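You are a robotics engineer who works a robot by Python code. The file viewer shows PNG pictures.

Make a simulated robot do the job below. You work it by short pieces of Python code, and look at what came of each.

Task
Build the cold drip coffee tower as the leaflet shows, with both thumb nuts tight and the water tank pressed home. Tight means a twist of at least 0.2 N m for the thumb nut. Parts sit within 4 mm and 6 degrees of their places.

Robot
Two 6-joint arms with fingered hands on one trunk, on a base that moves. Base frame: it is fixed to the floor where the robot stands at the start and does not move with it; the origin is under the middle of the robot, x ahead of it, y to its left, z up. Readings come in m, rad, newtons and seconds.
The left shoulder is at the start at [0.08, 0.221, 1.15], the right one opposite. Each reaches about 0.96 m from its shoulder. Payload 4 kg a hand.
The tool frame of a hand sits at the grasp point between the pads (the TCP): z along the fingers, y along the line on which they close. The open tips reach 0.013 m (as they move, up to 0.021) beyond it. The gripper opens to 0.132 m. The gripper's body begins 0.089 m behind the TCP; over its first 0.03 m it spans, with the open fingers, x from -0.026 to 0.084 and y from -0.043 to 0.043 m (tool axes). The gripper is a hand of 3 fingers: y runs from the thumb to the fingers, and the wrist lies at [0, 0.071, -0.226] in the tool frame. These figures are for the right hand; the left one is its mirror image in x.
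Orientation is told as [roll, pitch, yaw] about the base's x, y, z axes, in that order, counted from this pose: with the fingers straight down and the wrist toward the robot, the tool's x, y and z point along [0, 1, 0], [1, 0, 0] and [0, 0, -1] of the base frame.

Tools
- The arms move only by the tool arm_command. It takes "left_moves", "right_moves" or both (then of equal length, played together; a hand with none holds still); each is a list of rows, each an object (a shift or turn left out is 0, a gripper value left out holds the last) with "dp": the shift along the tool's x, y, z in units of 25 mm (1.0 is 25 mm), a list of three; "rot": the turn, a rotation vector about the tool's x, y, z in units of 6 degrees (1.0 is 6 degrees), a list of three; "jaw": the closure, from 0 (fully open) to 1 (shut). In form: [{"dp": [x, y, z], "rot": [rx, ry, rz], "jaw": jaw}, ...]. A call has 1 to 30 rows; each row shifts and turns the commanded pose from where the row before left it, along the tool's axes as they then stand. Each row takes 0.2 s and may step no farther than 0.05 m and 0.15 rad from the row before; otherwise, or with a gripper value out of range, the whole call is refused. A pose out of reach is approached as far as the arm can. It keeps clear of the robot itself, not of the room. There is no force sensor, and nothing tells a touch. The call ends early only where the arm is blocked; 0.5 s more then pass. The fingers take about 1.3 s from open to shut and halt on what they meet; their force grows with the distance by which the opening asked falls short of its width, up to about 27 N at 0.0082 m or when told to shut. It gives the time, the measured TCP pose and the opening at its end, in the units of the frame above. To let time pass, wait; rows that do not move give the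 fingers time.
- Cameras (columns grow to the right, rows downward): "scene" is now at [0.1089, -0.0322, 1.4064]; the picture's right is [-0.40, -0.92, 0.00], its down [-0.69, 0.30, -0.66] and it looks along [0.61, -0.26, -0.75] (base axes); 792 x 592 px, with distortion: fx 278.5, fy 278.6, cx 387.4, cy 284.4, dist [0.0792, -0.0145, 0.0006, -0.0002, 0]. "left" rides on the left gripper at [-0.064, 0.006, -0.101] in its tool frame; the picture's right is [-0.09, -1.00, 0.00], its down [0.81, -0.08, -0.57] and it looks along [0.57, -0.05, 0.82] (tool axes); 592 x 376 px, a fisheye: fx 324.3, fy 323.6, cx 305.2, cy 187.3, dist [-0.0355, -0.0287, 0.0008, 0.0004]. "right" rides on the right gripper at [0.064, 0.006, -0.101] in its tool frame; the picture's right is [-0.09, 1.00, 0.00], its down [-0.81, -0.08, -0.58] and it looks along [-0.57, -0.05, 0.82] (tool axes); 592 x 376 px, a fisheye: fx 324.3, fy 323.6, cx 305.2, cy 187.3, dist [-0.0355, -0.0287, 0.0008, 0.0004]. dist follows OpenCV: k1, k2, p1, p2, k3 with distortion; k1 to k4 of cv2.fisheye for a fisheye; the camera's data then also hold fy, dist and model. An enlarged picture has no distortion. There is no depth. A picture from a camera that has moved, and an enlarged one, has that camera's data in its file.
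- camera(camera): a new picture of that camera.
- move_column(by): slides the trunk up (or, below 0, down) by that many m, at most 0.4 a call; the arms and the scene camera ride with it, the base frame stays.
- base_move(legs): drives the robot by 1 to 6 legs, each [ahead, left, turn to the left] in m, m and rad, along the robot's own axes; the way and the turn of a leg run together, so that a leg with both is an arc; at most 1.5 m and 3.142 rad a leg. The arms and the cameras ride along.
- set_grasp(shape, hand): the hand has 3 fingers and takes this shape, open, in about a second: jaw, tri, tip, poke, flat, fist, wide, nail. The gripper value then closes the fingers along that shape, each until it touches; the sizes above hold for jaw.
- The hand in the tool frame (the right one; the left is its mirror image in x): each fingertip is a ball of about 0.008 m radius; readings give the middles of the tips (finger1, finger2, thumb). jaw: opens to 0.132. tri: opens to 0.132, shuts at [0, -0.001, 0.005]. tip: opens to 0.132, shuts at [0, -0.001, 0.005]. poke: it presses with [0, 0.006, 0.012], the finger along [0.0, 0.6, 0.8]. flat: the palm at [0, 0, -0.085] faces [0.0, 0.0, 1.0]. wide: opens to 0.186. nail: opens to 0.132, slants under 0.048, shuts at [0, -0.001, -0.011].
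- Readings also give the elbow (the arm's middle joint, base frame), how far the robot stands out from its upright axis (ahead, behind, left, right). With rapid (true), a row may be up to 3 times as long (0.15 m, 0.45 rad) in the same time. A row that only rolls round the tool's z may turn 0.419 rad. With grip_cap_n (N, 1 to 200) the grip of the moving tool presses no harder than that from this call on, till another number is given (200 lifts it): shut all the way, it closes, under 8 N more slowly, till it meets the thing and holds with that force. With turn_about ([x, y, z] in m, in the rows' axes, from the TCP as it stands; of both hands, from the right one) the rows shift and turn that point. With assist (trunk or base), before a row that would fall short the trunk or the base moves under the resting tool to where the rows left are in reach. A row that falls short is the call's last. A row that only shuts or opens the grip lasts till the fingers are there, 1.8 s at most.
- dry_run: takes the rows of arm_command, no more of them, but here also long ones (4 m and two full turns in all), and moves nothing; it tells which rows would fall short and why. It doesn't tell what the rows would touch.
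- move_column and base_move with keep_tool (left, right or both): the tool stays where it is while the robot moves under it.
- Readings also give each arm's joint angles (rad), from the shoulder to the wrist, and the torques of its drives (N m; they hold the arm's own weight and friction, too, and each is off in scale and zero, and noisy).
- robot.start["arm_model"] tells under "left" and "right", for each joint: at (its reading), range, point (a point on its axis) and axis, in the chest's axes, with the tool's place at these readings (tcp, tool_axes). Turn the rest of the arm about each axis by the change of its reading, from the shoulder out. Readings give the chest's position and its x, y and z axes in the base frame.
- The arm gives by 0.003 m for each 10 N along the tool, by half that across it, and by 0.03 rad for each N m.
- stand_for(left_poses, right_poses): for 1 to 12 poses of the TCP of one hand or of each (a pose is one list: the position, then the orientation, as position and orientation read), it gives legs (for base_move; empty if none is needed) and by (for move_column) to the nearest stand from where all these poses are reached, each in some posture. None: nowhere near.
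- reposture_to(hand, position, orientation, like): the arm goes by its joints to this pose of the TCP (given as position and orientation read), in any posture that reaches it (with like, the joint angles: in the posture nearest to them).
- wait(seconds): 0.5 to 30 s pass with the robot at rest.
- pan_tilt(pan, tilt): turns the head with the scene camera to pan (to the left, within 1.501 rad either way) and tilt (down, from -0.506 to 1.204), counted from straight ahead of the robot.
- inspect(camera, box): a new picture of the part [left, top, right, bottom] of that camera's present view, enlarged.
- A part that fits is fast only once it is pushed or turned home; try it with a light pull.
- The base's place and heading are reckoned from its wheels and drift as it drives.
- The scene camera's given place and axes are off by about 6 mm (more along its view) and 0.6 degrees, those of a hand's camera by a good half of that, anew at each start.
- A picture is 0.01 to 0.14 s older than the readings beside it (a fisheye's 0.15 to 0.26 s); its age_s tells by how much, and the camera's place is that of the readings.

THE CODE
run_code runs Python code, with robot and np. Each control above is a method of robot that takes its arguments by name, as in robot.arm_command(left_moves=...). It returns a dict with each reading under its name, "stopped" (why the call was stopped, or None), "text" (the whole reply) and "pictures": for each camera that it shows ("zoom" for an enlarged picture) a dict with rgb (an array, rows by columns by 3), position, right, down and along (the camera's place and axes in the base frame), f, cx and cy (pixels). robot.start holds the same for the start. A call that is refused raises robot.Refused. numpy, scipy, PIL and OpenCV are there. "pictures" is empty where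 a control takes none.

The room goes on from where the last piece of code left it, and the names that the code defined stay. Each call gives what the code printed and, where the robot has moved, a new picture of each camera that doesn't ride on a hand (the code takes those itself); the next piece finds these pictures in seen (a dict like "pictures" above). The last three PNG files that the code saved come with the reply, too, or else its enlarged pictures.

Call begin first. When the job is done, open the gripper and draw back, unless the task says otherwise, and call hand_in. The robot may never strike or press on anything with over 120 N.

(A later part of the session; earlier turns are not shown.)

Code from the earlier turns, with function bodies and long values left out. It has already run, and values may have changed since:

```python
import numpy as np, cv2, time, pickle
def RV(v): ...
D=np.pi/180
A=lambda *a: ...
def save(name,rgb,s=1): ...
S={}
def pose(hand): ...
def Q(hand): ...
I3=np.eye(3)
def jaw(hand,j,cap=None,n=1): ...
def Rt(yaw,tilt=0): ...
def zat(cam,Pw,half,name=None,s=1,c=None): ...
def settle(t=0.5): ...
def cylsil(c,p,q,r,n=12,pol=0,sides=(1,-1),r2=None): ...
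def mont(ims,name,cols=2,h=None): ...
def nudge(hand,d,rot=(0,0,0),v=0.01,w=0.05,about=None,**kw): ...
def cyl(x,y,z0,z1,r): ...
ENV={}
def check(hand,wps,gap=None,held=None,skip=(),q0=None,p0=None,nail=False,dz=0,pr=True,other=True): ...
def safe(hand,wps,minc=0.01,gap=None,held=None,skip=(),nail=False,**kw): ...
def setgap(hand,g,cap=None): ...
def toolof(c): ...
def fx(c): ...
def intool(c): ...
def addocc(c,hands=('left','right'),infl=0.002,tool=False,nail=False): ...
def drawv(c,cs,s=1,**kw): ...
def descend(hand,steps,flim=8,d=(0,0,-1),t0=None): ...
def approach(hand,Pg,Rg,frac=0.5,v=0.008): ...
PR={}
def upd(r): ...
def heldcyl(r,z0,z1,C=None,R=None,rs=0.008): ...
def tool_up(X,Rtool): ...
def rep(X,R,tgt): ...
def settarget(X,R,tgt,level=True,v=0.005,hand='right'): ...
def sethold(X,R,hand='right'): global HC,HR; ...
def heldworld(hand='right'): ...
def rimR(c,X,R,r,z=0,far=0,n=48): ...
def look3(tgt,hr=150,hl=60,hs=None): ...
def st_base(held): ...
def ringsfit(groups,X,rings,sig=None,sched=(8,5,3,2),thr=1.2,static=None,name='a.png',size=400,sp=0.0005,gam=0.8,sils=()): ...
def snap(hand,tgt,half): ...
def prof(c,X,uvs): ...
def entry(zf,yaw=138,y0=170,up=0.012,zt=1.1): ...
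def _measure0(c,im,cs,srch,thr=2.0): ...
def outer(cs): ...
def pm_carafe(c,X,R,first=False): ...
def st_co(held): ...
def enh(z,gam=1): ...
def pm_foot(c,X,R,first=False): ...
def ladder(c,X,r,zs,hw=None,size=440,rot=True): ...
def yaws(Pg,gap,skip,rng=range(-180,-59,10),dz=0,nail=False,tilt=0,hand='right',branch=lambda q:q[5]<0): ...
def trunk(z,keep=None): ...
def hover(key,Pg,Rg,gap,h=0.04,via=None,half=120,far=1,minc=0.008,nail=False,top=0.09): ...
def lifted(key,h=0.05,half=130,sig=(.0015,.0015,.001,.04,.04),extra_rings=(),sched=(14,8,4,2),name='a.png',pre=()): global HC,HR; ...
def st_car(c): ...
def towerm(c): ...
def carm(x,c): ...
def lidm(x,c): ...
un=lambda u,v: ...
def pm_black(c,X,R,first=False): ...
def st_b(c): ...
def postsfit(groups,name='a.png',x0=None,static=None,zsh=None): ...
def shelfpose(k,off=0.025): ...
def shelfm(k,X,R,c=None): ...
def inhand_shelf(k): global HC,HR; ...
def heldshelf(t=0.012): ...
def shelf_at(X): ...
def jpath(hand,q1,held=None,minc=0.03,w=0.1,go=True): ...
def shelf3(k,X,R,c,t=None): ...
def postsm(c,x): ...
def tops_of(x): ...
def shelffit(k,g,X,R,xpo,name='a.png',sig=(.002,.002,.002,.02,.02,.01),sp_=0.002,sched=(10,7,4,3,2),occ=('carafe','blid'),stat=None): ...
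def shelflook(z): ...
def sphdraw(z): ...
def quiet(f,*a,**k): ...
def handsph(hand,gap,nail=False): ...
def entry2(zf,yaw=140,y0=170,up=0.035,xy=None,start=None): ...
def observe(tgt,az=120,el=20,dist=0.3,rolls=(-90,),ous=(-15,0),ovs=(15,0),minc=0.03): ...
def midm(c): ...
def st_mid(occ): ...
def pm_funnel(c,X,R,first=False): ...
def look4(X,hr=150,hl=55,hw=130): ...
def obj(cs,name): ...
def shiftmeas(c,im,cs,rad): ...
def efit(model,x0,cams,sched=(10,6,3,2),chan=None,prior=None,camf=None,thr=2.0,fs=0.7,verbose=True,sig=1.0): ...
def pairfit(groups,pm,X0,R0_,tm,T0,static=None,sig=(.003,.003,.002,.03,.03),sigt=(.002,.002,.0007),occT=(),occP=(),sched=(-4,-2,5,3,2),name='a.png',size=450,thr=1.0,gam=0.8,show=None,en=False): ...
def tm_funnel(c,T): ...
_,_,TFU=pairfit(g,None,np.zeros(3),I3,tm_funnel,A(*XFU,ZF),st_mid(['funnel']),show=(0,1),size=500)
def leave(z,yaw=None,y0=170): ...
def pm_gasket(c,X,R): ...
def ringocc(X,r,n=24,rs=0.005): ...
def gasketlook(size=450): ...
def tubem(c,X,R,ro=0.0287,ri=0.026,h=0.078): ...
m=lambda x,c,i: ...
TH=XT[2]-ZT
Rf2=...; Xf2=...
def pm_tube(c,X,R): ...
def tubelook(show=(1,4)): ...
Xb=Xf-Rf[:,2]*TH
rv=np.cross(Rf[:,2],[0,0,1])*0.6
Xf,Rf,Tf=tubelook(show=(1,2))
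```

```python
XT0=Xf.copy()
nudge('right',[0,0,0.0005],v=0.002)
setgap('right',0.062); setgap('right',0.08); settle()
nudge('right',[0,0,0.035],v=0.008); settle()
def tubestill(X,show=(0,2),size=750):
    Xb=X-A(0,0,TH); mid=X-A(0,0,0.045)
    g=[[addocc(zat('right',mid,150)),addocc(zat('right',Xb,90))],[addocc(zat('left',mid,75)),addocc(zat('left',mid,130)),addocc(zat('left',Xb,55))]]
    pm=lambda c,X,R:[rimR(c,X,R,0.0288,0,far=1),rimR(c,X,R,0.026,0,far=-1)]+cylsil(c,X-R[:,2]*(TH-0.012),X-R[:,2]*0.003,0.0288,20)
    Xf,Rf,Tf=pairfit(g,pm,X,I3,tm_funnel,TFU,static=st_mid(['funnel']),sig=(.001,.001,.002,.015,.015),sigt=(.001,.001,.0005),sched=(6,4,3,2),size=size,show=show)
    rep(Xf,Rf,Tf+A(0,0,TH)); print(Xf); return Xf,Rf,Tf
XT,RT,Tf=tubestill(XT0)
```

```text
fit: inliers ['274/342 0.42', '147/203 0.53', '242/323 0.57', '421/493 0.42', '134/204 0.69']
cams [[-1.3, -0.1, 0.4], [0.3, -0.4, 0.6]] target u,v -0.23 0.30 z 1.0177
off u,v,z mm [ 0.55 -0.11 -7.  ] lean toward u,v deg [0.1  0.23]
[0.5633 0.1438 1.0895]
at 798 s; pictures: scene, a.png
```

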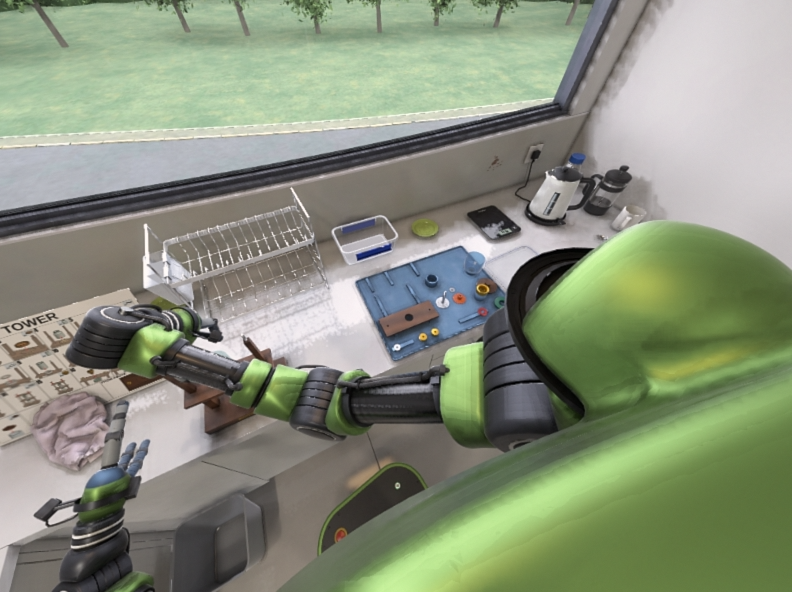

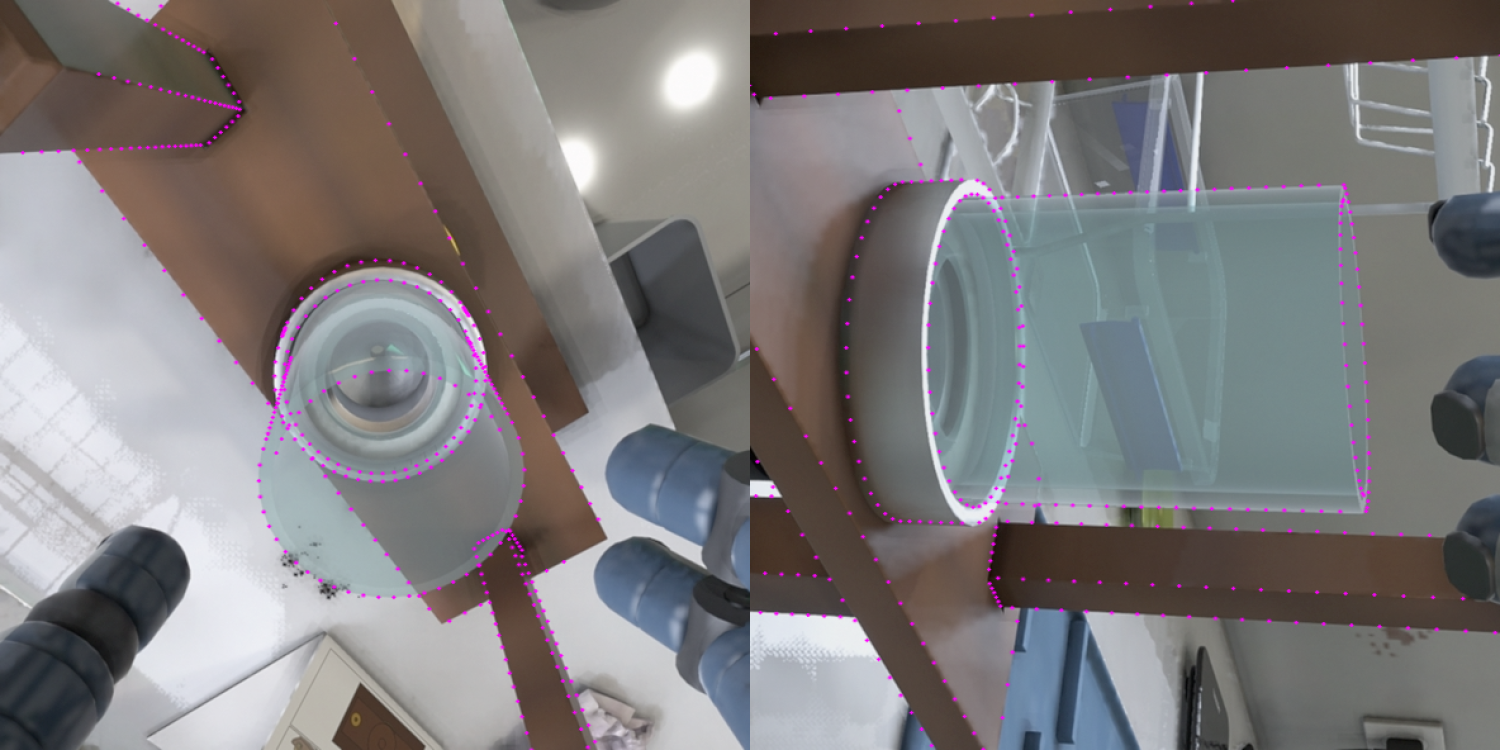

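```python
XT=A(0.5633,0.1437,1.0892)
ENV['tube']=cyl(XT[0],XT[1],1.0104,1.0892,0.0288)
leave(1.135)
x=PR['filter']; print(x, ENV['filter'])
Pg=A(x[0],x[1],0.925)
yaws(Pg,0.03,('filter',),rng=range(90,141,10),branch=lambda q:q[5]<0) if False else None
for yaw in (100,110,120,130):
    Rg=Rt(yaw); s=check('right',[(A(0.56,-0.35,1.1),Rt(145)),(Pg+A(0,0,0.09),Rg),(Pg,Rg)],gap=0.03,skip=('filter',))
```

```text
path err 0.0000 margin 0.11 jump 0.08 minq1 0.19 q [-0.57  0.19  0.    2.26 -0.47 -1.87 -2.67] | tube 18.9(thd0), PR2 45.2(thm0), PR3 45.9(thm), PL2 56.1(f2d0)
[ 0.4924 -0.5666  0.8556  0.025 ] ('cyl', array([ 0.4924, -0.5666,  0.8942]), 0.005, 0.04075000000000001)
path err 0.0000 margin 0.15 jump 0.05 minq1 0.16 q [ 0.61  0.28  0.    1.46 -0.5  -1.25 -2.31] | top 45.3(f2d0), orange 54.8(thd0), tray 58.5(f1d0), counter 61.0(f1d0)
path err 0.0000 margin 0.15 jump 0.05 minq1 0.16 q [ 0.63  0.25  0.    1.49 -0.4  -1.17 -2.5 ] | top 45.2(f2d0), orange 56.8(thd0), tray 58.5(f1d0), counter 61.0(f1d0)
path err 0.0000 margin 0.15 jump 0.05 minq1 0.16 q [ 0.65  0.24  0.    1.52 -0.28 -1.11 -2.7 ] | top 45.5(f2d0), tray 58.5(f1d0), orange 59.3(thd0), counter 61.0(f1d0)
path err 0.0000 margin 0.05 jump 0.05 minq1 0.16 q [ 0.68  0.23  0.    1.53 -0.15 -1.07 -2.92] | top 46.1(f2d0), tray 58.5(f1d0), fstand 59.8(thd0), counter 61.0(f1d0)
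at 802 s; pictures: scene
```

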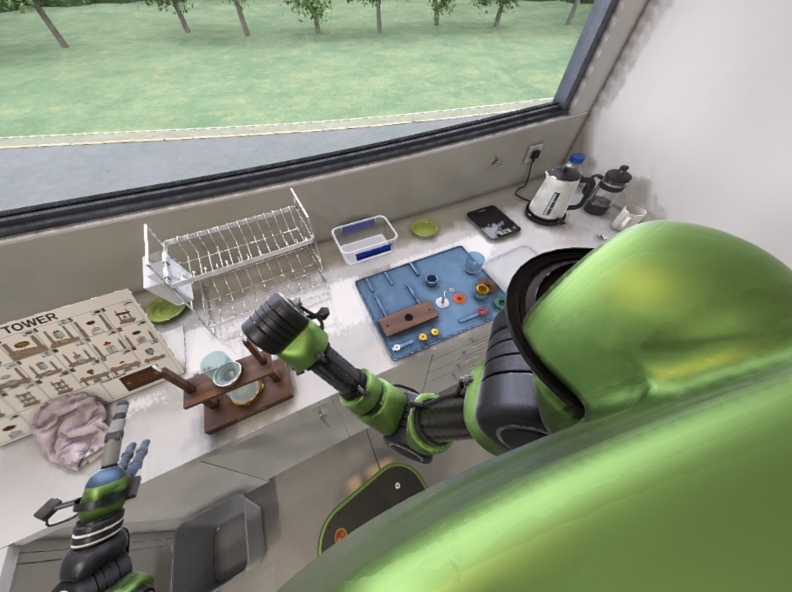

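```python
Rg=Rt(112); setgap('right',0.04)
x=PR['filter']; Pg=A(x[0],x[1],0.925)-Rg[:,0]*0.006
safe('right',[(A(0.56,-0.35,1.1),Rt(145)),(Pg+A(0,0,0.09),Rg),(Pg+A(0,0,0.035),Rg)],minc=0.008); settle()
z1=addocc(fx(zat('right',A(x[0],x[1],0.89),100)),('right',))
def filtm(c,X,R,r=0.025,h1=0.0504,h2=0.0684,r1=0.005,r2=0.003):
    "X: centre of the disc's top face"
    a=R[:,2]
    cs=[rimR(c,X,R,r,0,far=0,n=60)]+cylsil(c,X+a*0.003,X+a*(h1-0.002),r1,16)+cylsil(c,X+a*(h1+0.003),X+a*(h2-0.002),r2,8)+[rimR(c,X,R,r2,h2,far=1,n=16),rimR(c,X,R,r1,0,far=-1,n=16)]
    return cs
mont([np.asarray(enh(z1)['rgb']),drawv(z1,filtm(z1,x[:3],I3))],'a.png',2,750)
```

```text
path err 0.0000 margin 0.15 jump 0.06 minq1 0.16 q [ 0.63  0.27  0.    1.56 -0.37 -1.24 -2.57] | filter 23.0(f1d0), top 76.0(f2d0), fstand 81.9(thd0), orange 86.2(thd0)
at 810 s; pictures: scene, a.png
```

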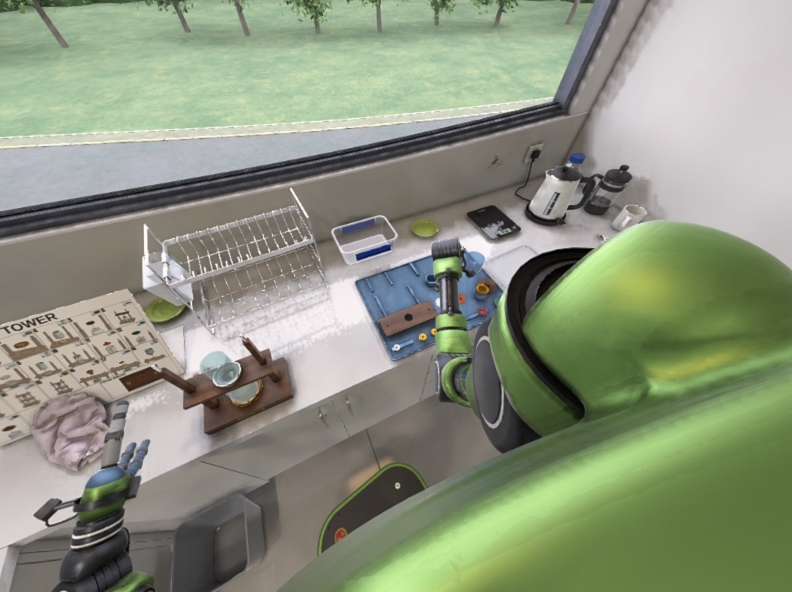

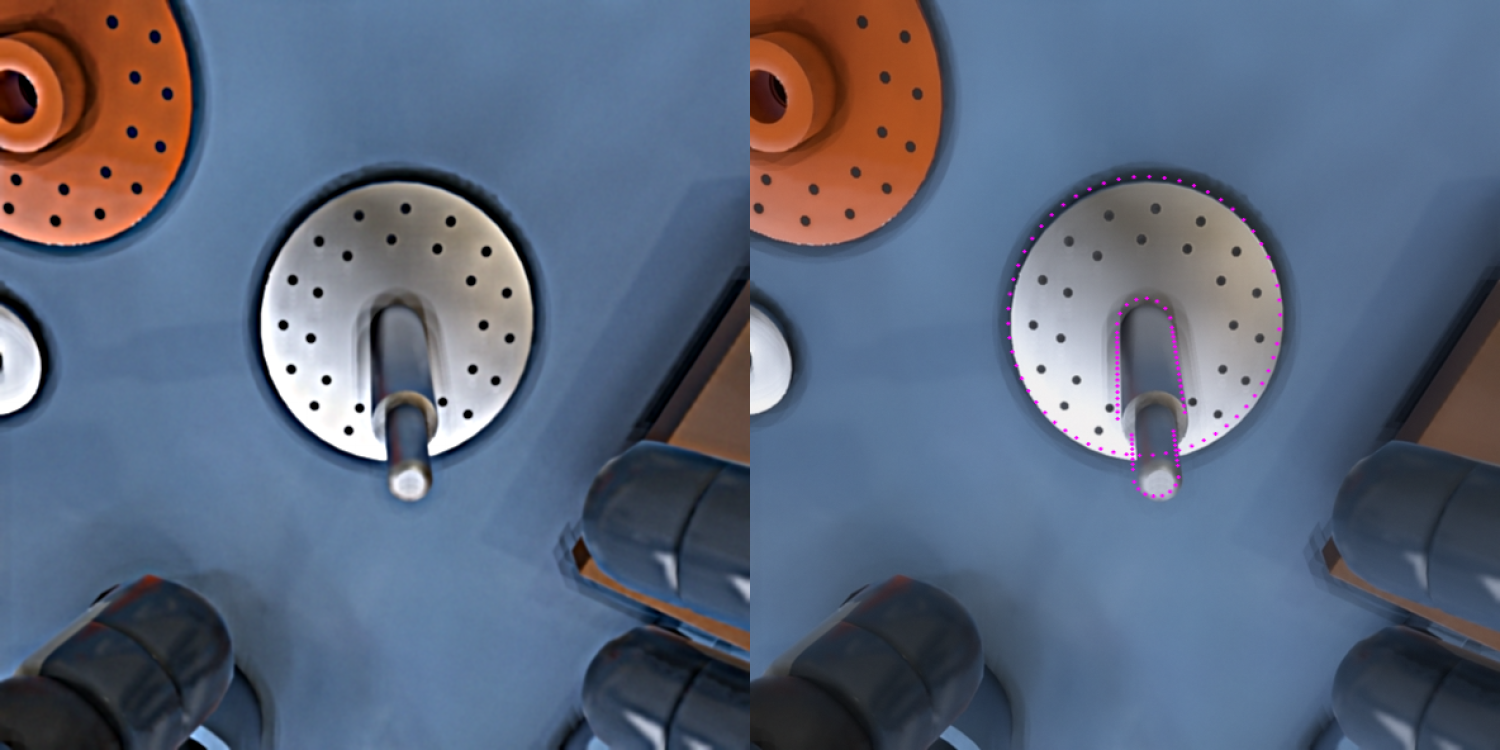

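```python
def fm(y,c,i):
    X=A(y[0],y[1],0.8556); return filtm(c,X,I3,y[2],y[3],y[4],y[5],y[6])+[rimR(c,X,I3,y[5],y[3],far=-1,n=20)]
y0=A(x[0],x[1],0.025,0.0504,0.0684,0.005,0.003)
y=efit(fm,y0,[z1],(8,5,3,2),prior=(.002,.002,.0003,.002,.002,.0003,.0003)); print(y,(y-y0)*1000)
im1=drawv(z1,fm(y,z1,0))
PR['filter'][:2]=y[:2]; FH1,FH2=y[3],y[4]
ztop=0.8556+FH2
Pg=A(y[0],y[1],ztop+0.0005)-Rg[:,0]*0.006
print('ball centre z',Pg[2]-0.005,'stem top',ztop)
setgap('right',0.026)
approach('right',Pg,Rg); settle()
z2=addocc(fx(zat('right',A(y[0],y[1],0.90),110)),('right',))
y2=efit(fm,y,[z2],(8,5,3,2),prior=(.002,.002,.0001,.001,.001,.0001,.0001)); print(y2,(y2-y)*1000)
p,R=toolof(z2); print('stem top in tool',R.T@(A(y2[0],y2[1],0.8556+y2[4])-p)*1000, S['right_fingertips'])
mont([im1,drawv(z2,fm(y2,z2,0))],'a.png',2,750)
```

```text
fit: inliers ['116/127 0.18']
[ 0.4931 -0.5658  0.0251  0.0474  0.0669  0.005   0.003 ] [ 0.7419  0.7926  0.1052 -2.9925 -1.476  -0.0045 -0.0257]
ball centre z 0.9180240083297069 stem top 0.9225240083297069
left to go [ 0.2 -0.1 -0.5] [ 0.12 -0.45  0.19]
fit: inliers ['114/124 0.17']
[ 0.4934 -0.5665  0.0252  0.0474  0.0673  0.005   0.003 ] [ 0.2653 -0.7369  0.0702  0.0338  0.3887 -0.0079  0.0269]
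stem top in tool [ 5.7955 -0.9812  0.7056] [[0.0118, 0.0219, 0.0056], [-0.0128, 0.0207, 0.0049], [0.0003, -0.0219, 0.0039]]
at 816 s; pictures: scene, a.png
```

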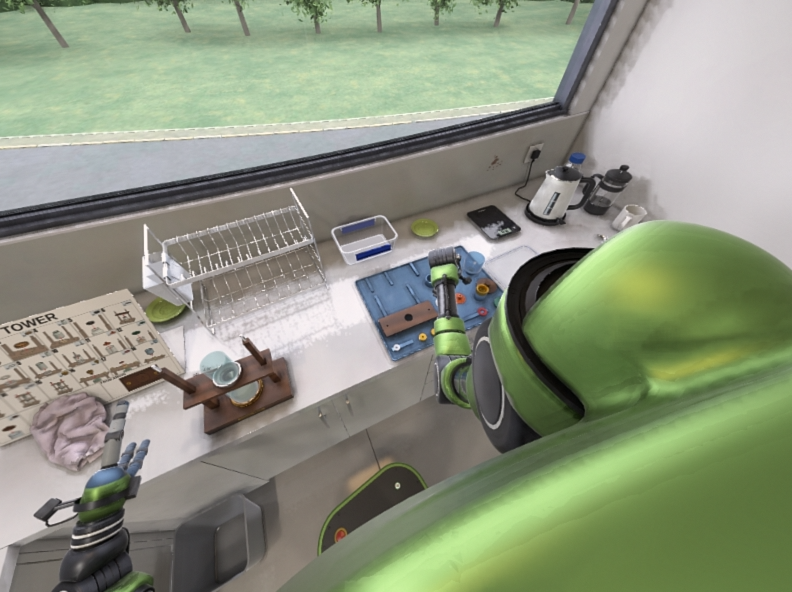

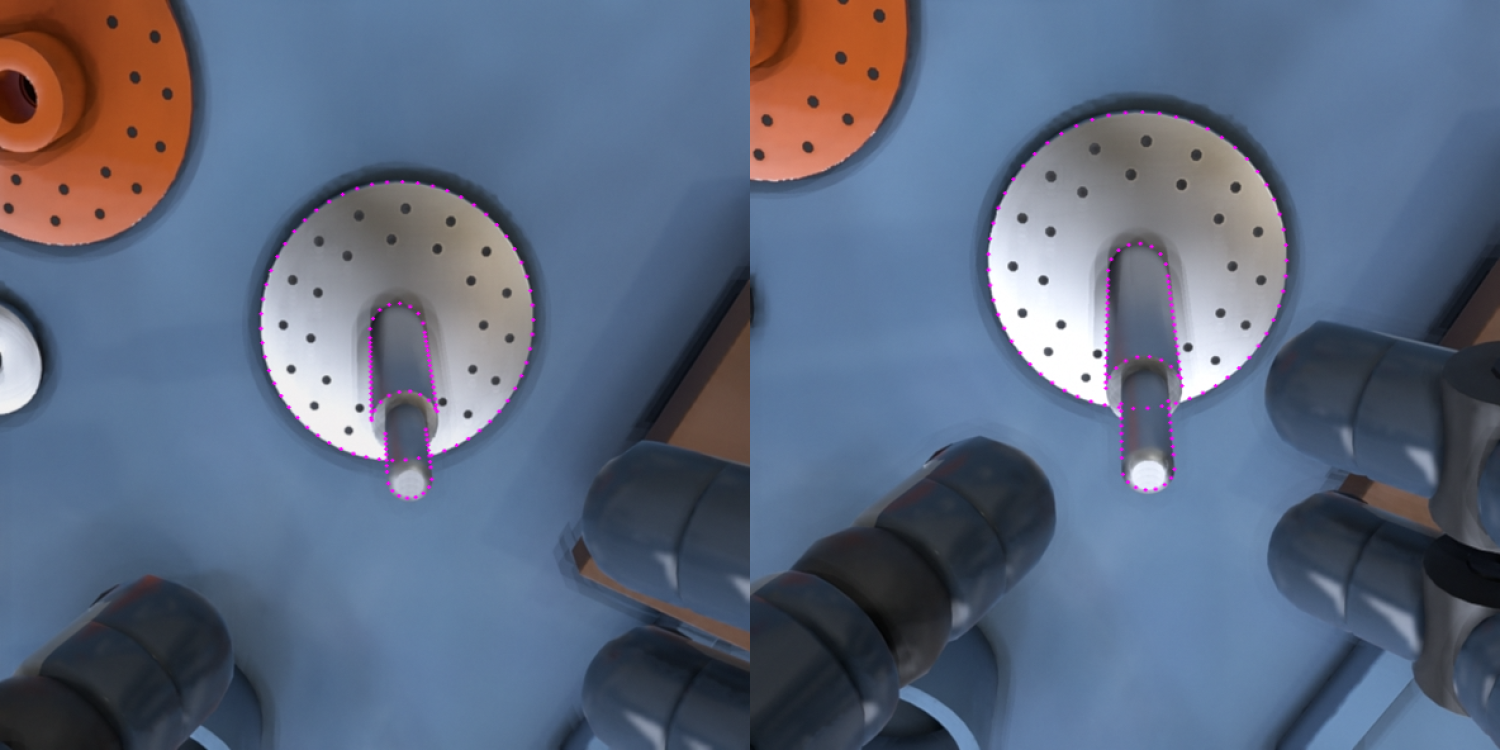

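```python
jaw('right',1.0,4); settle()
print(S['right_finger_gap'],S['right_fingertips'])
z3=addocc(fx(zat('right',A(y[0],y[1],0.90),110)),('right',))
save('a.png',np.asarray(enh(z3)['rgb']))
```

```text
0.0 [[0.0116, 0.0071, 0.005], [-0.0117, 0.0027, 0.0041], [0.0003, -0.0084, 0.0041]]
at 818 s; pictures: scene, a.png
```

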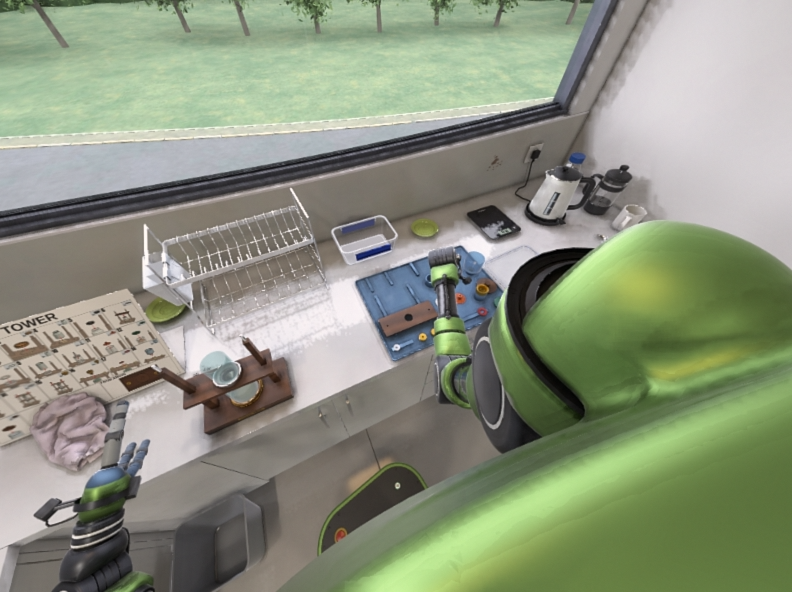

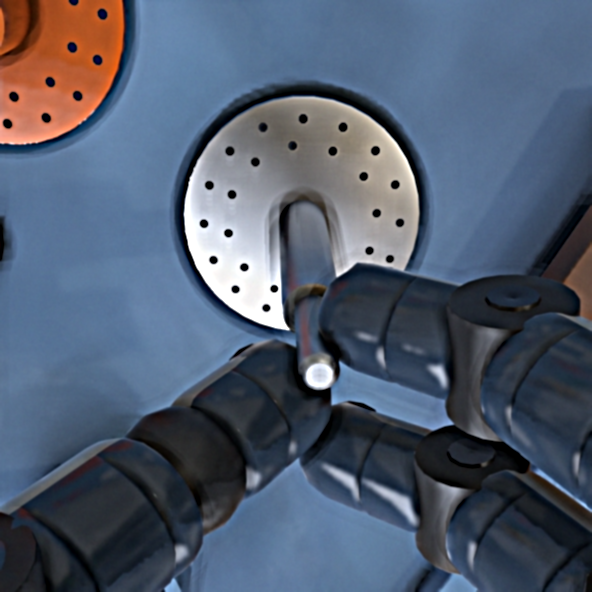

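```python
FH1,FH2=0.0474,0.0673
pg,Rgg=toolof(z3); X0=Rgg.T@(A(y2[0],y2[1],0.8556)-pg); RU=Rgg.T.copy()
def inhand_filter(X0,R0_,name='a.png'):
    p,R=pose('right')
    z=zat('right',p+R@(X0+R0_[:,2]*0.035),110); ct=addocc(intool(z),tool=True,infl=0.0015)
    def m(y,c,i):
        top=X0+R0_[:,2]*0.063+y[:3]; Rr=RV([y[3],y[4],0])@R0_; X=top-Rr[:,2]*0.063
        return filtm(c,X,Rr,0.0251,FH1,FH2)+[rimR(c,X,Rr,0.005,FH1,far=-1,n=20)]
    yy=efit(m,np.zeros(5),[ct],(14,8,5,3,2),prior=(.001,.001,.0005,.03,.03))
    top=X0+R0_[:,2]*0.063+yy[:3]; Rr=RV([yy[3],yy[4],0])@R0_; X=top-Rr[:,2]*0.063
    print('disc in tool',X*1000,'pinch',top*1000,'lean deg',(-Rr[:2,2]/D).round(2)); 
    if name: save(name,drawv(ct,m(yy,ct,0)))
    return X,Rr
inhand_filter(X0,RU,None)
nudge('right',[0,0,0.006],v=0.002); settle(); print(S['right_fingertips'])
HC,HR=inhand_filter(X0,RU)
```

```text
fit: inliers ['76/84 0.24']
disc in tool [ 4.3933 -1.9453 67.2471] pinch [ 5.8297 -0.3837  4.2828] lean deg [-1.31 -1.42]
[[0.0116, 0.0071, 0.005], [-0.0117, 0.0027, 0.0041], [0.0004, -0.0078, 0.0038]]
fit: inliers ['34/56 0.62']
disc in tool [ 4.8456 -1.9197 67.8901] pinch [ 5.4197 -0.9704  4.8999] lean deg [-0.52 -0.86]
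at 819 s; pictures: scene, a.png
```

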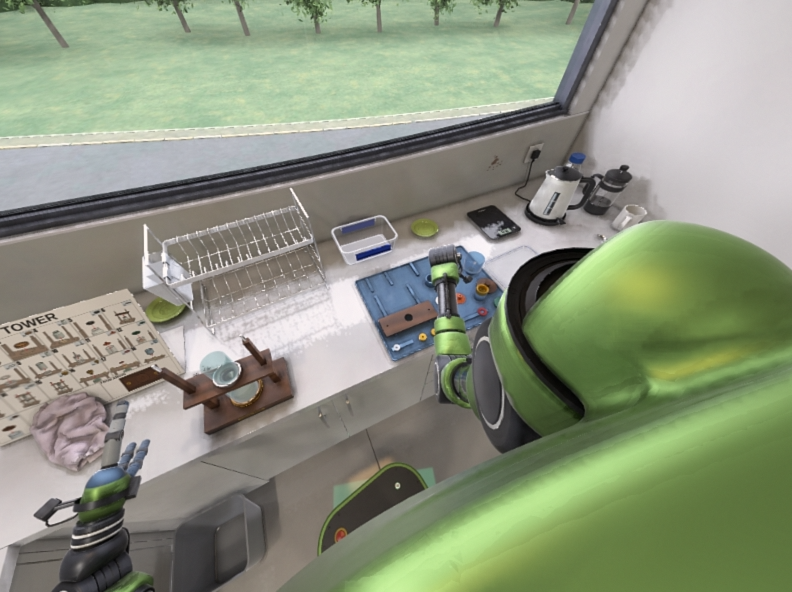

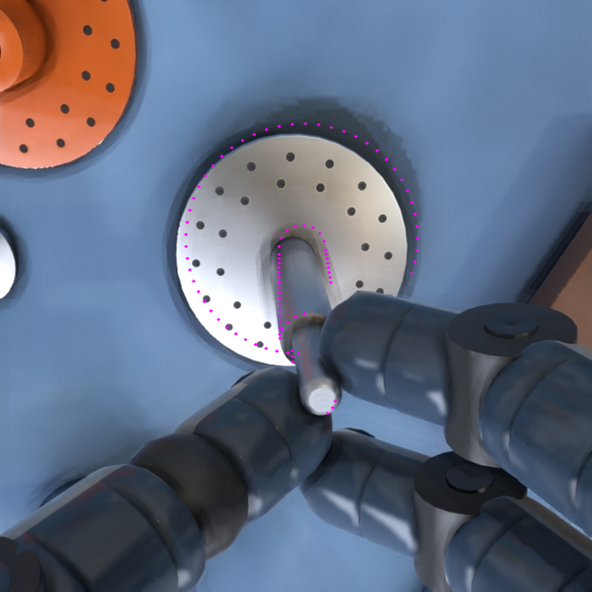

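```python
def inhand_filter(X0,R0_,name='a.png',pol=-1):
    p,R=pose('right')
    z=zat('right',p+R@(X0+R0_[:,2]*0.035),110); ct=addocc(intool(z),tool=True,infl=0.0003)
    def m(y,c,i):
        top=X0+R0_[:,2]*0.063+y[:3]; Rr=RV([y[3],y[4],0])@R0_; X=top-Rr[:,2]*0.063
        cs=filtm(c,X,Rr,0.0251,FH1,FH2)+[rimR(c,X,Rr,0.005,FH1,far=-1,n=20)]; cs[0]['pol']=pol; return cs
    yy=efit(m,np.zeros(5),[ct],(22,14,8,5,3,2),prior=(.001,.001,.0005,.08,.08))
    top=X0+R0_[:,2]*0.063+yy[:3]; Rr=RV([yy[3],yy[4],0])@R0_; X=top-Rr[:,2]*0.063
    print('disc in tool',X*1000,'pinch',top*1000,'lean deg',(-Rr[:2,2]/D).round(2)); 
    if name: save(name,drawv(ct,m(yy,ct,0)))
    return X,Rr
HC,HR=inhand_filter(HC,HR,None)
nudge('right',[0,0,0.012],v=0.003); settle(); upd(robot.wait(seconds=3)); print(S['right_fingertips'])
HC,HR=inhand_filter(HC,HR)
```

```text
fit: inliers ['87/96 0.26']
disc in tool [ 2.9947 -4.1738 67.0462] pinch [ 6.1168 -0.1507  4.2523] lean deg [-2.84 -3.66]
[[0.0116, 0.0071, 0.005], [-0.0117, 0.0027, 0.0041], [-0.0002, -0.0085, 0.0038]]
fit: inliers ['92/99 0.17']
disc in tool [ 3.2923 -3.9891 66.7858] pinch [ 6.2595 -0.3723  3.9597] lean deg [-2.7  -3.29]
at 824 s; pictures: scene, a.png
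```

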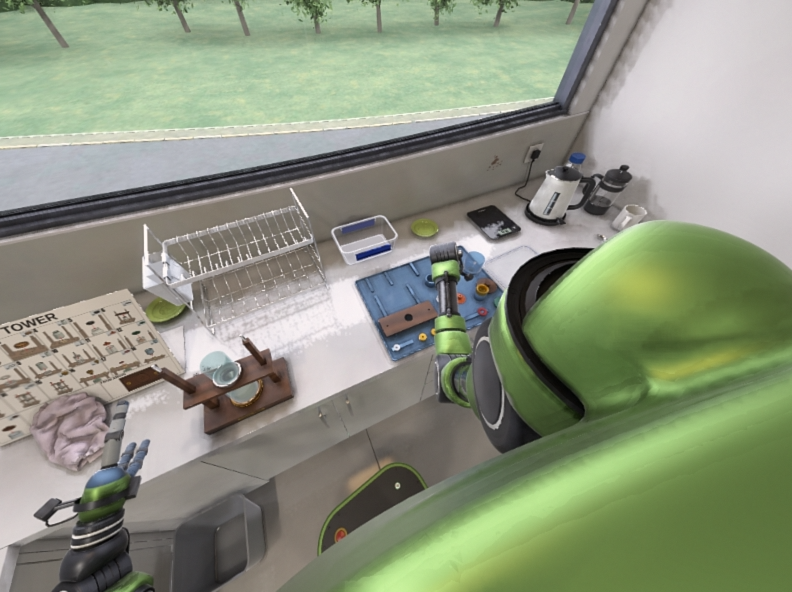

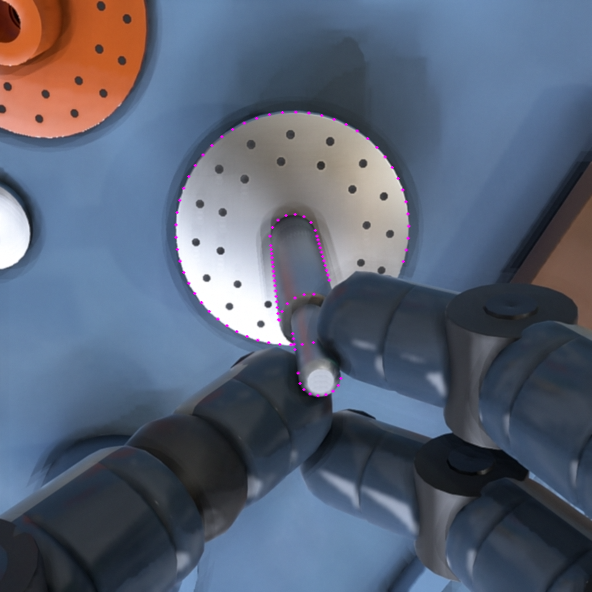

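```python
ENV.pop('filter',None)
hc=np.vstack([heldcyl(0.0251,-0.002,0.001,rs=0.003),[np.r_[HC+HR[:,2]*h,0.005] for h in (0.01,0.02,0.03,0.04)]])
p,R=pose('right')
wps=[(p+A(0,0,0.08),R)]+entry2(1.0892,yaw=142,up=0.016,xy=XT[:2],start=A(0.58,-0.38,1.13))
s=check('right',wps,held=hc,skip=('tray','counter','orange','top'))
print([w[0].round(3) for w in wps])
safe('right',wps[:3],held=hc,minc=0.012,v=0.02,w=0.06,skip=('tray','counter')); settle()
HC,HR=inhand_filter(HC,HR,pol=0)
```

```text
path err 0.0170 margin 0.00 jump 0.08 minq1 0.27 q [-0.75  0.81  0.    1.31 -0.7  -1.96 -2.07] | tube 12.5(held), fstand 49.1(held), PL2 52.7(held), PL3 53.0(f2d)
[array([ 0.498, -0.563,  1.021]), array([ 0.58, -0.38,  1.13]), array([ 0.452, -0.034,  1.182]), array([0.434, 0.101, 1.177]), array([0.487, 0.163, 1.172]), array([0.567, 0.149, 1.172])]
path err 0.0170 margin 0.00 jump 0.05 minq1 0.27 q [-0.59  0.35  0.    2.23 -0.52 -2.01 -2.76] | top 32.4(held), orange 42.4(held), fstand 49.1(held), valve 99.5(held)
Traceback (most recent call last):
  File "code145", line 7, in <module>
    safe('right',wps[:3],held=hc,minc=0.012,v=0.02,w=0.06,skip=('tray','counter')); settle()
    ~~~~^^^^^^^^^^^^^^^^^^^^^^^^^^^^^^^^^^^^^^^^^^^^^^^^^^^^^^^^^^^^^^^^^^^^^^^^^^
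RuntimeError: path not ok err 0.0170 margin 0.000 jump 0.05 q [-0.5867  0.3469  0.      2.2326 -0.5216 -2.0071 -2.7623]
at 824 s; pictures: none, as the robot has not moved
```

```python
trunk(1.57,'left'); settle(); print(S['chest position'],pose('left')[0],Q('left'),pose('right')[0])
p,R=pose('right')
wps=entry2(1.0892,yaw=142,up=0.016,xy=XT[:2],start=A(0.58,-0.38,1.13))
s=check('right',wps,held=hc)
```

```text
[0.00441, -0.0028, 1.5684] [0.5182 0.3167 1.0737] [ 0.681 -0.204  0.     1.466  2.145 -1.361  0.735] [ 0.499  -0.564   1.0301]
path err 0.0000 margin 0.16 jump 0.08 minq1 0.12 q [-0.75  0.72  0.    1.22 -0.66 -1.81 -1.95] | tube 12.5(held), PL2 52.7(held), PL3 53.0(f2d), PR2 53.1(held)
at 826 s; pictures: scene
```

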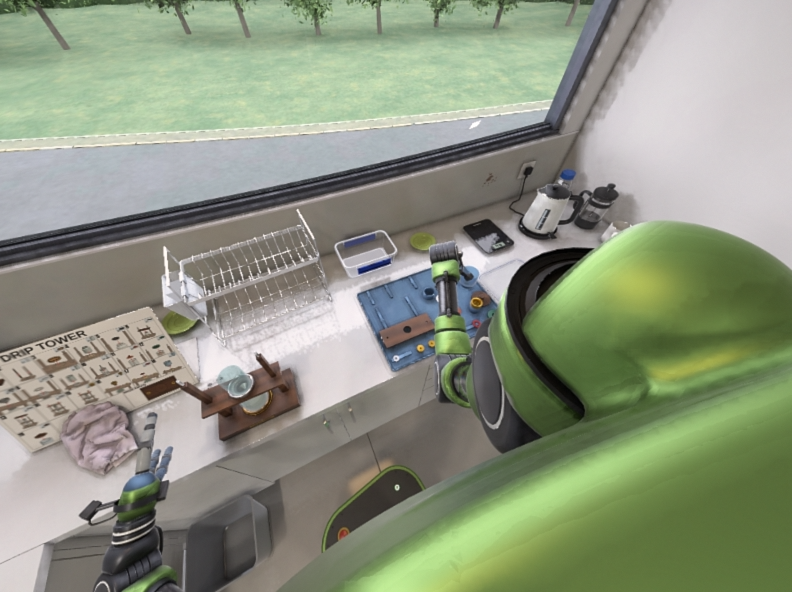

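```python
safe('right',wps[:4],held=hc,minc=0.012,v=0.02,w=0.06); settle()
HC,HR=inhand_filter(HC,HR,pol=0)
print(S['right_fingertips'])
```

```text
path err 0.0000 margin 0.16 jump 0.08 minq1 0.12 q [-0.86  0.56  0.    1.51 -0.65 -1.84 -2.13] | tube 30.1(held), PR2 76.8(held), PR3 79.2(thm), PL2 81.4(held)
fit: inliers ['79/96 0.20']
disc in tool [ 2.5948 -4.3407 66.979 ] pinch [ 6.3148 -0.7599  4.1909] lean deg [-3.38 -3.26]
[[0.0116, 0.0071, 0.005], [-0.0117, 0.0027, 0.0041], [-0.0002, -0.0085, 0.0038]]
at 838 s; pictures: scene, a.png
```

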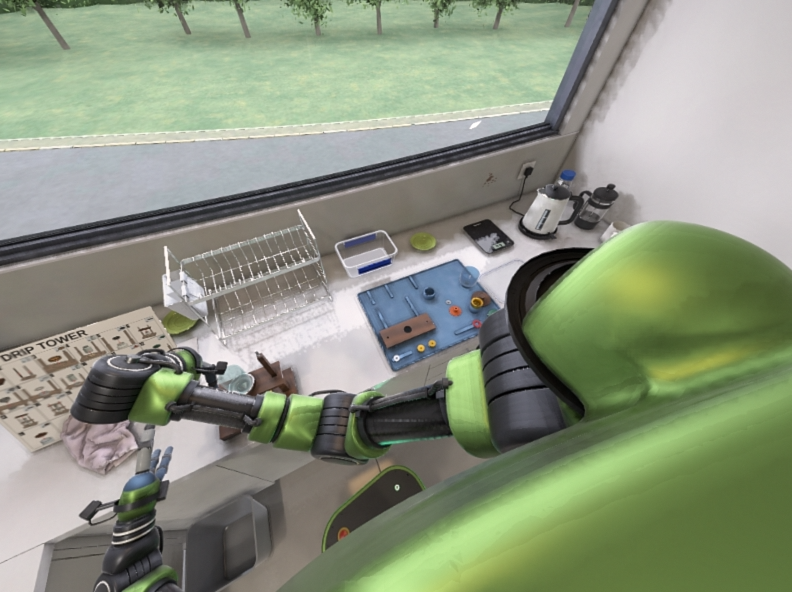

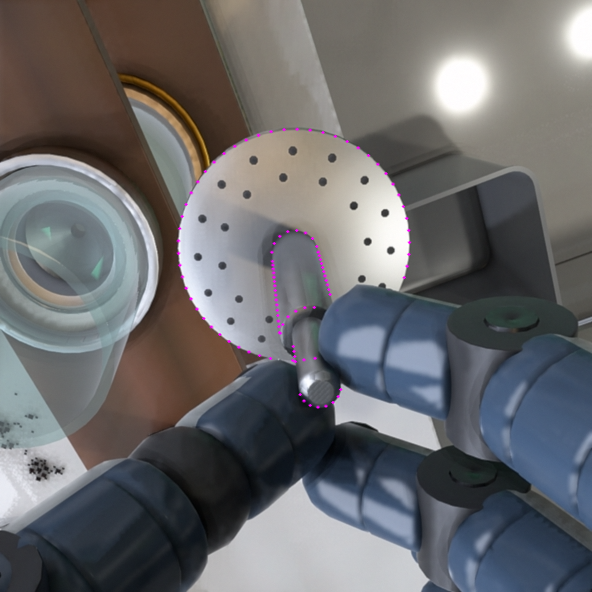

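```python
observe(XT,az=125,el=(16,20),dist=(0.28,0.3)); settle()
safe('right',[tool_up(A(XT[0],XT[1],1.0892+0.014),Rt(142))],held=hc,minc=0.008,v=0.012,w=0.05); settle()
def pm_filter(c,X,R): 
    a=R[:,2]
    return [rimR(c,X,R,0.0251,0,far=1,n=60),rimR(c,X,R,0.0251,-0.002 if c['cam']=='left' else 0,far=-1,n=60)]+cylsil(c,X+a*0.003,X+a*(FH1-0.002),0.005,16)+cylsil(c,X+a*(FH1+0.003),X+a*(FH2-0.008),0.003,6)
def tm_tube(c,T): return [rimR(c,T,I3,0.0288,0,far=1),rimR(c,T,I3,0.026,0,far=-1),rimR(c,T,I3,0.0288,0,far=-1)]+cylsil(c,T-A(0,0,0.06),T-A(0,0,0.003),0.0288,20)
def st_tube(c): return st_mid(['funnel'])(c)+[rimR(c,TFU+A(0,0,0.0004),I3,0.0326,0,far=1)][:(c['cam']=='left')*0]+cylsil(c,TFU-A(0,0,0.013),TFU-A(0,0,0.002),0.0326,6)
def overtube(pm,occr=0.0251,show=(0,2),sig=(.0015,.0015,.0015,.02,.02),sched=(-3,6,4,3,2),dz=0.01):
    X,R=heldworld(); mid=(X+XT)/2+A(0,0,dz)
    g=[[addocc(zat('right',mid,100),infl=0.0005),addocc(zat('right',mid,170),infl=0.0005)],[addocc(zat('left',mid,60)),addocc(zat('left',mid,130))]]
    od=cyl(X[0],X[1],X[2]-0.002,X[2],occr+0.0007)
    Xf,Rf,Tf=pairfit(g,pm,X,R,tm_tube,XT,static=st_tube,sig=sig,sigt=(.0007,.0007,.0005),occT=[od],sched=sched,size=750,show=show)
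    rep(Xf,Rf,Tf); return Xf,Rf,Tf
Xf,Rf,Tf=overtube(pm_filter)
```

```text
observer (125, 20, 0.3, -90, 0, 15) [ 0.67 -0.27  0.    1.78  2.06 -1.22  0.94] PL3 86.7(thd0), otherarm 88.6(thd0/block)
path err 0.0000 margin 0.17 jump 0.07 minq1 0.59 q [-0.74  0.72  0.    1.21 -0.66 -1.81 -1.96] | tube 10.5(held), PL3 51.9(f2m0), PR2 52.7(held), PL2 53.1(held)
fit: inliers ['112/168 0.53', '200/279 0.51', '149/229 0.61', '350/415 0.43']
cams [[-0.6, -1.0, 0.4], [-0.9, -0.0, -0.1]] target u,v -0.23 0.10 z 1.0892
off u,v,z mm [-1.97 -0.14 14.8 ] lean toward u,v deg [-0.19  0.04]
at 843 s; pictures: scene, a.png
```

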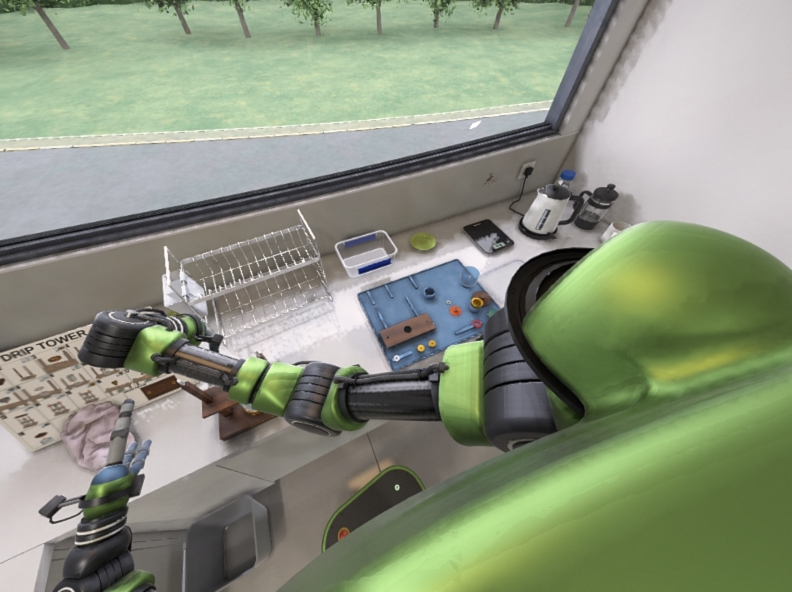

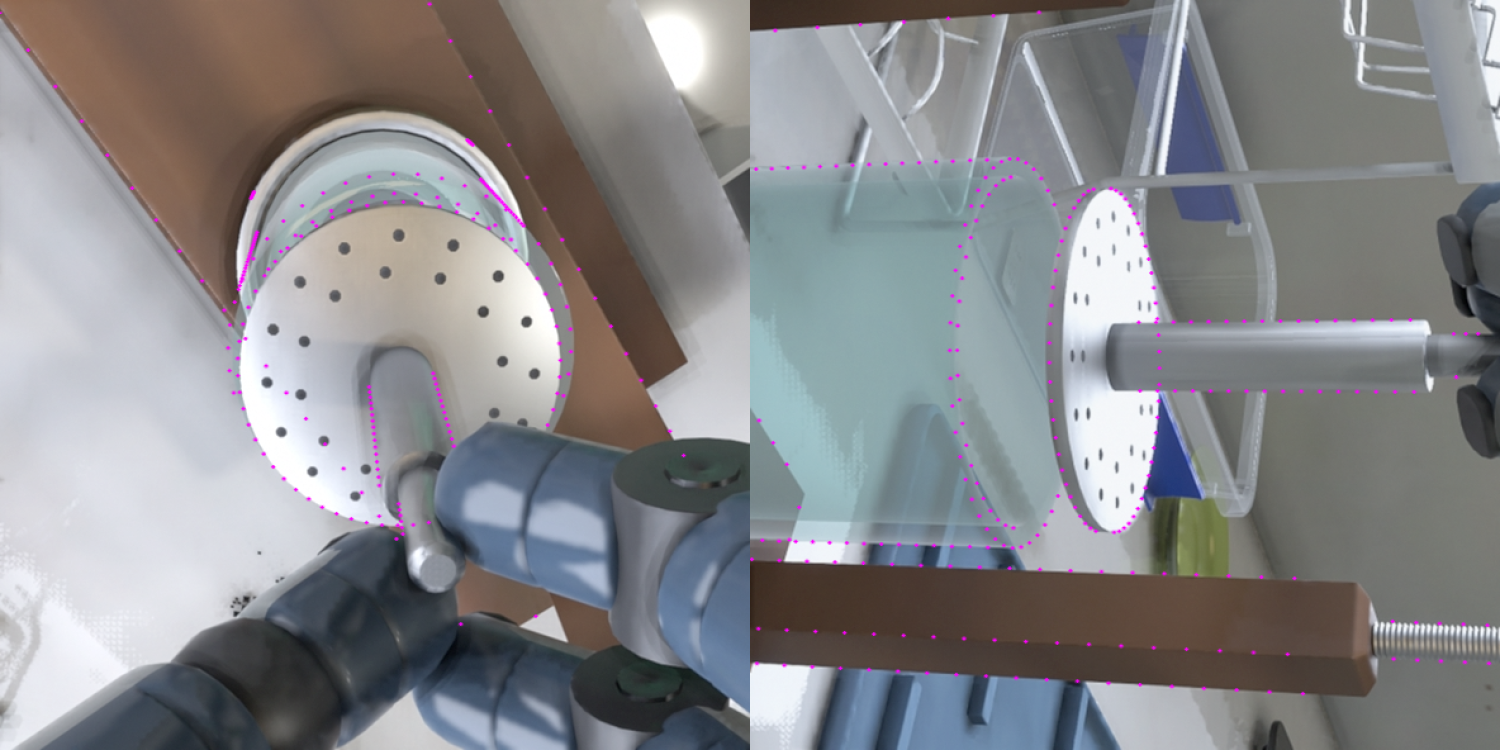

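```python
sethold(Xf,Rf)
settarget(Xf,Rf,Tf+A(0,0,0.0045),level=False,v=0.003)
Xf,Rf,Tf=overtube(pm_filter,sig=(.001,.001,.001,.01,.01),sched=(6,4,3,2))
```

```text
fit: inliers ['135/193 0.46', '244/294 0.39', '168/238 0.67', '369/432 0.40']
cams [[-1.0, -0.8, 0.7], [-0.1, -0.1, -0.4]] target u,v 0.49 -0.15 z 1.0893
off u,v,z mm [-0.23  0.22  4.72] lean toward u,v deg [ 0.13 -0.1 ]
at 844 s; pictures: scene, a.png
```

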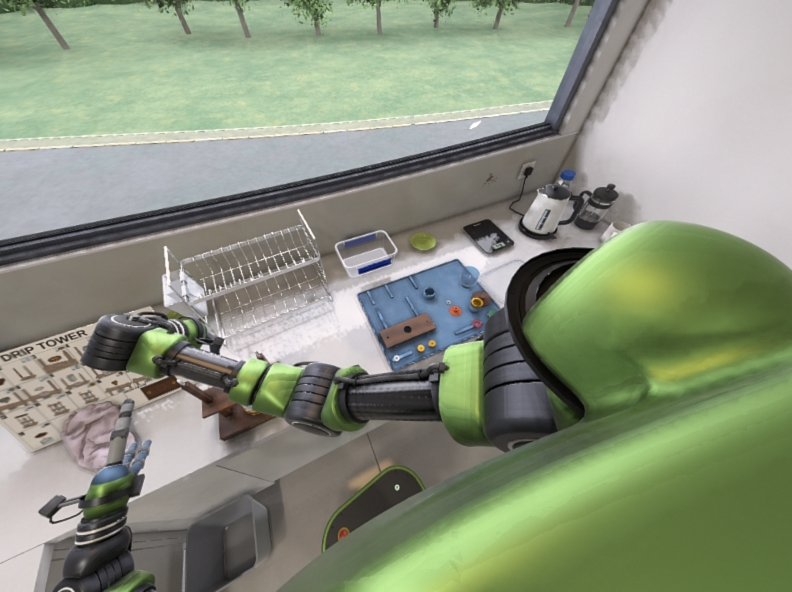

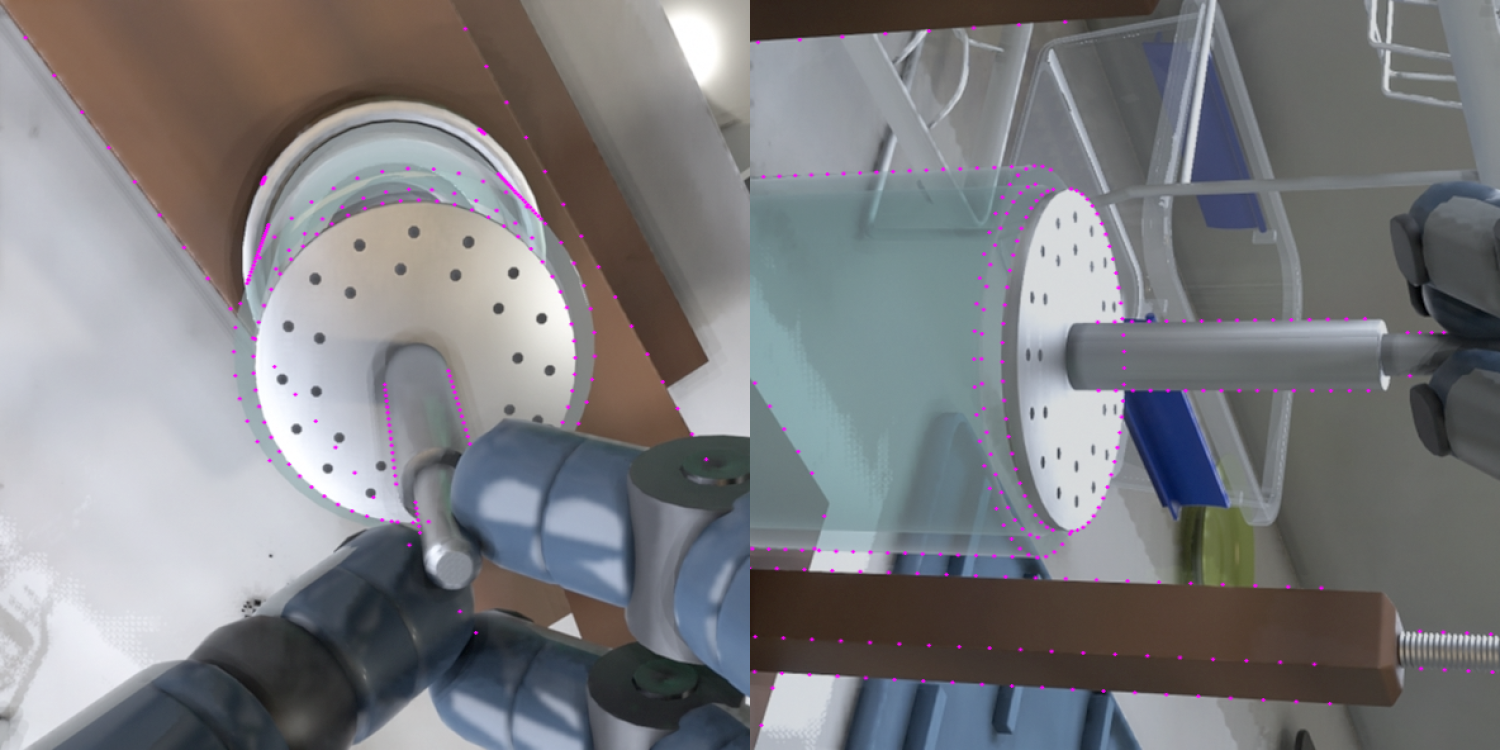

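```python
sethold(Xf,Rf)
nudge('right',[0,0,-0.006],v=0.002); nudge('right',[0,0,-0.006],v=0.002); settle()
Xf,Rf,Tf=overtube(pm_filter,occr=0.001,sig=(.001,.001,.001,.01,.01),sched=(6,4,3,2))
```

```text
fit: inliers ['138/190 0.42', '239/298 0.37', '217/272 0.48', '392/452 0.38']
cams [[-0.3, -0.9, 0.2], [-0.5, 0.1, -0.0]] target u,v 0.20 0.04 z 1.0895
off u,v,z mm [-0.33 -0.19 -7.67] lean toward u,v deg [-0.15  0.03]
at 847 s; pictures: scene, a.png
```

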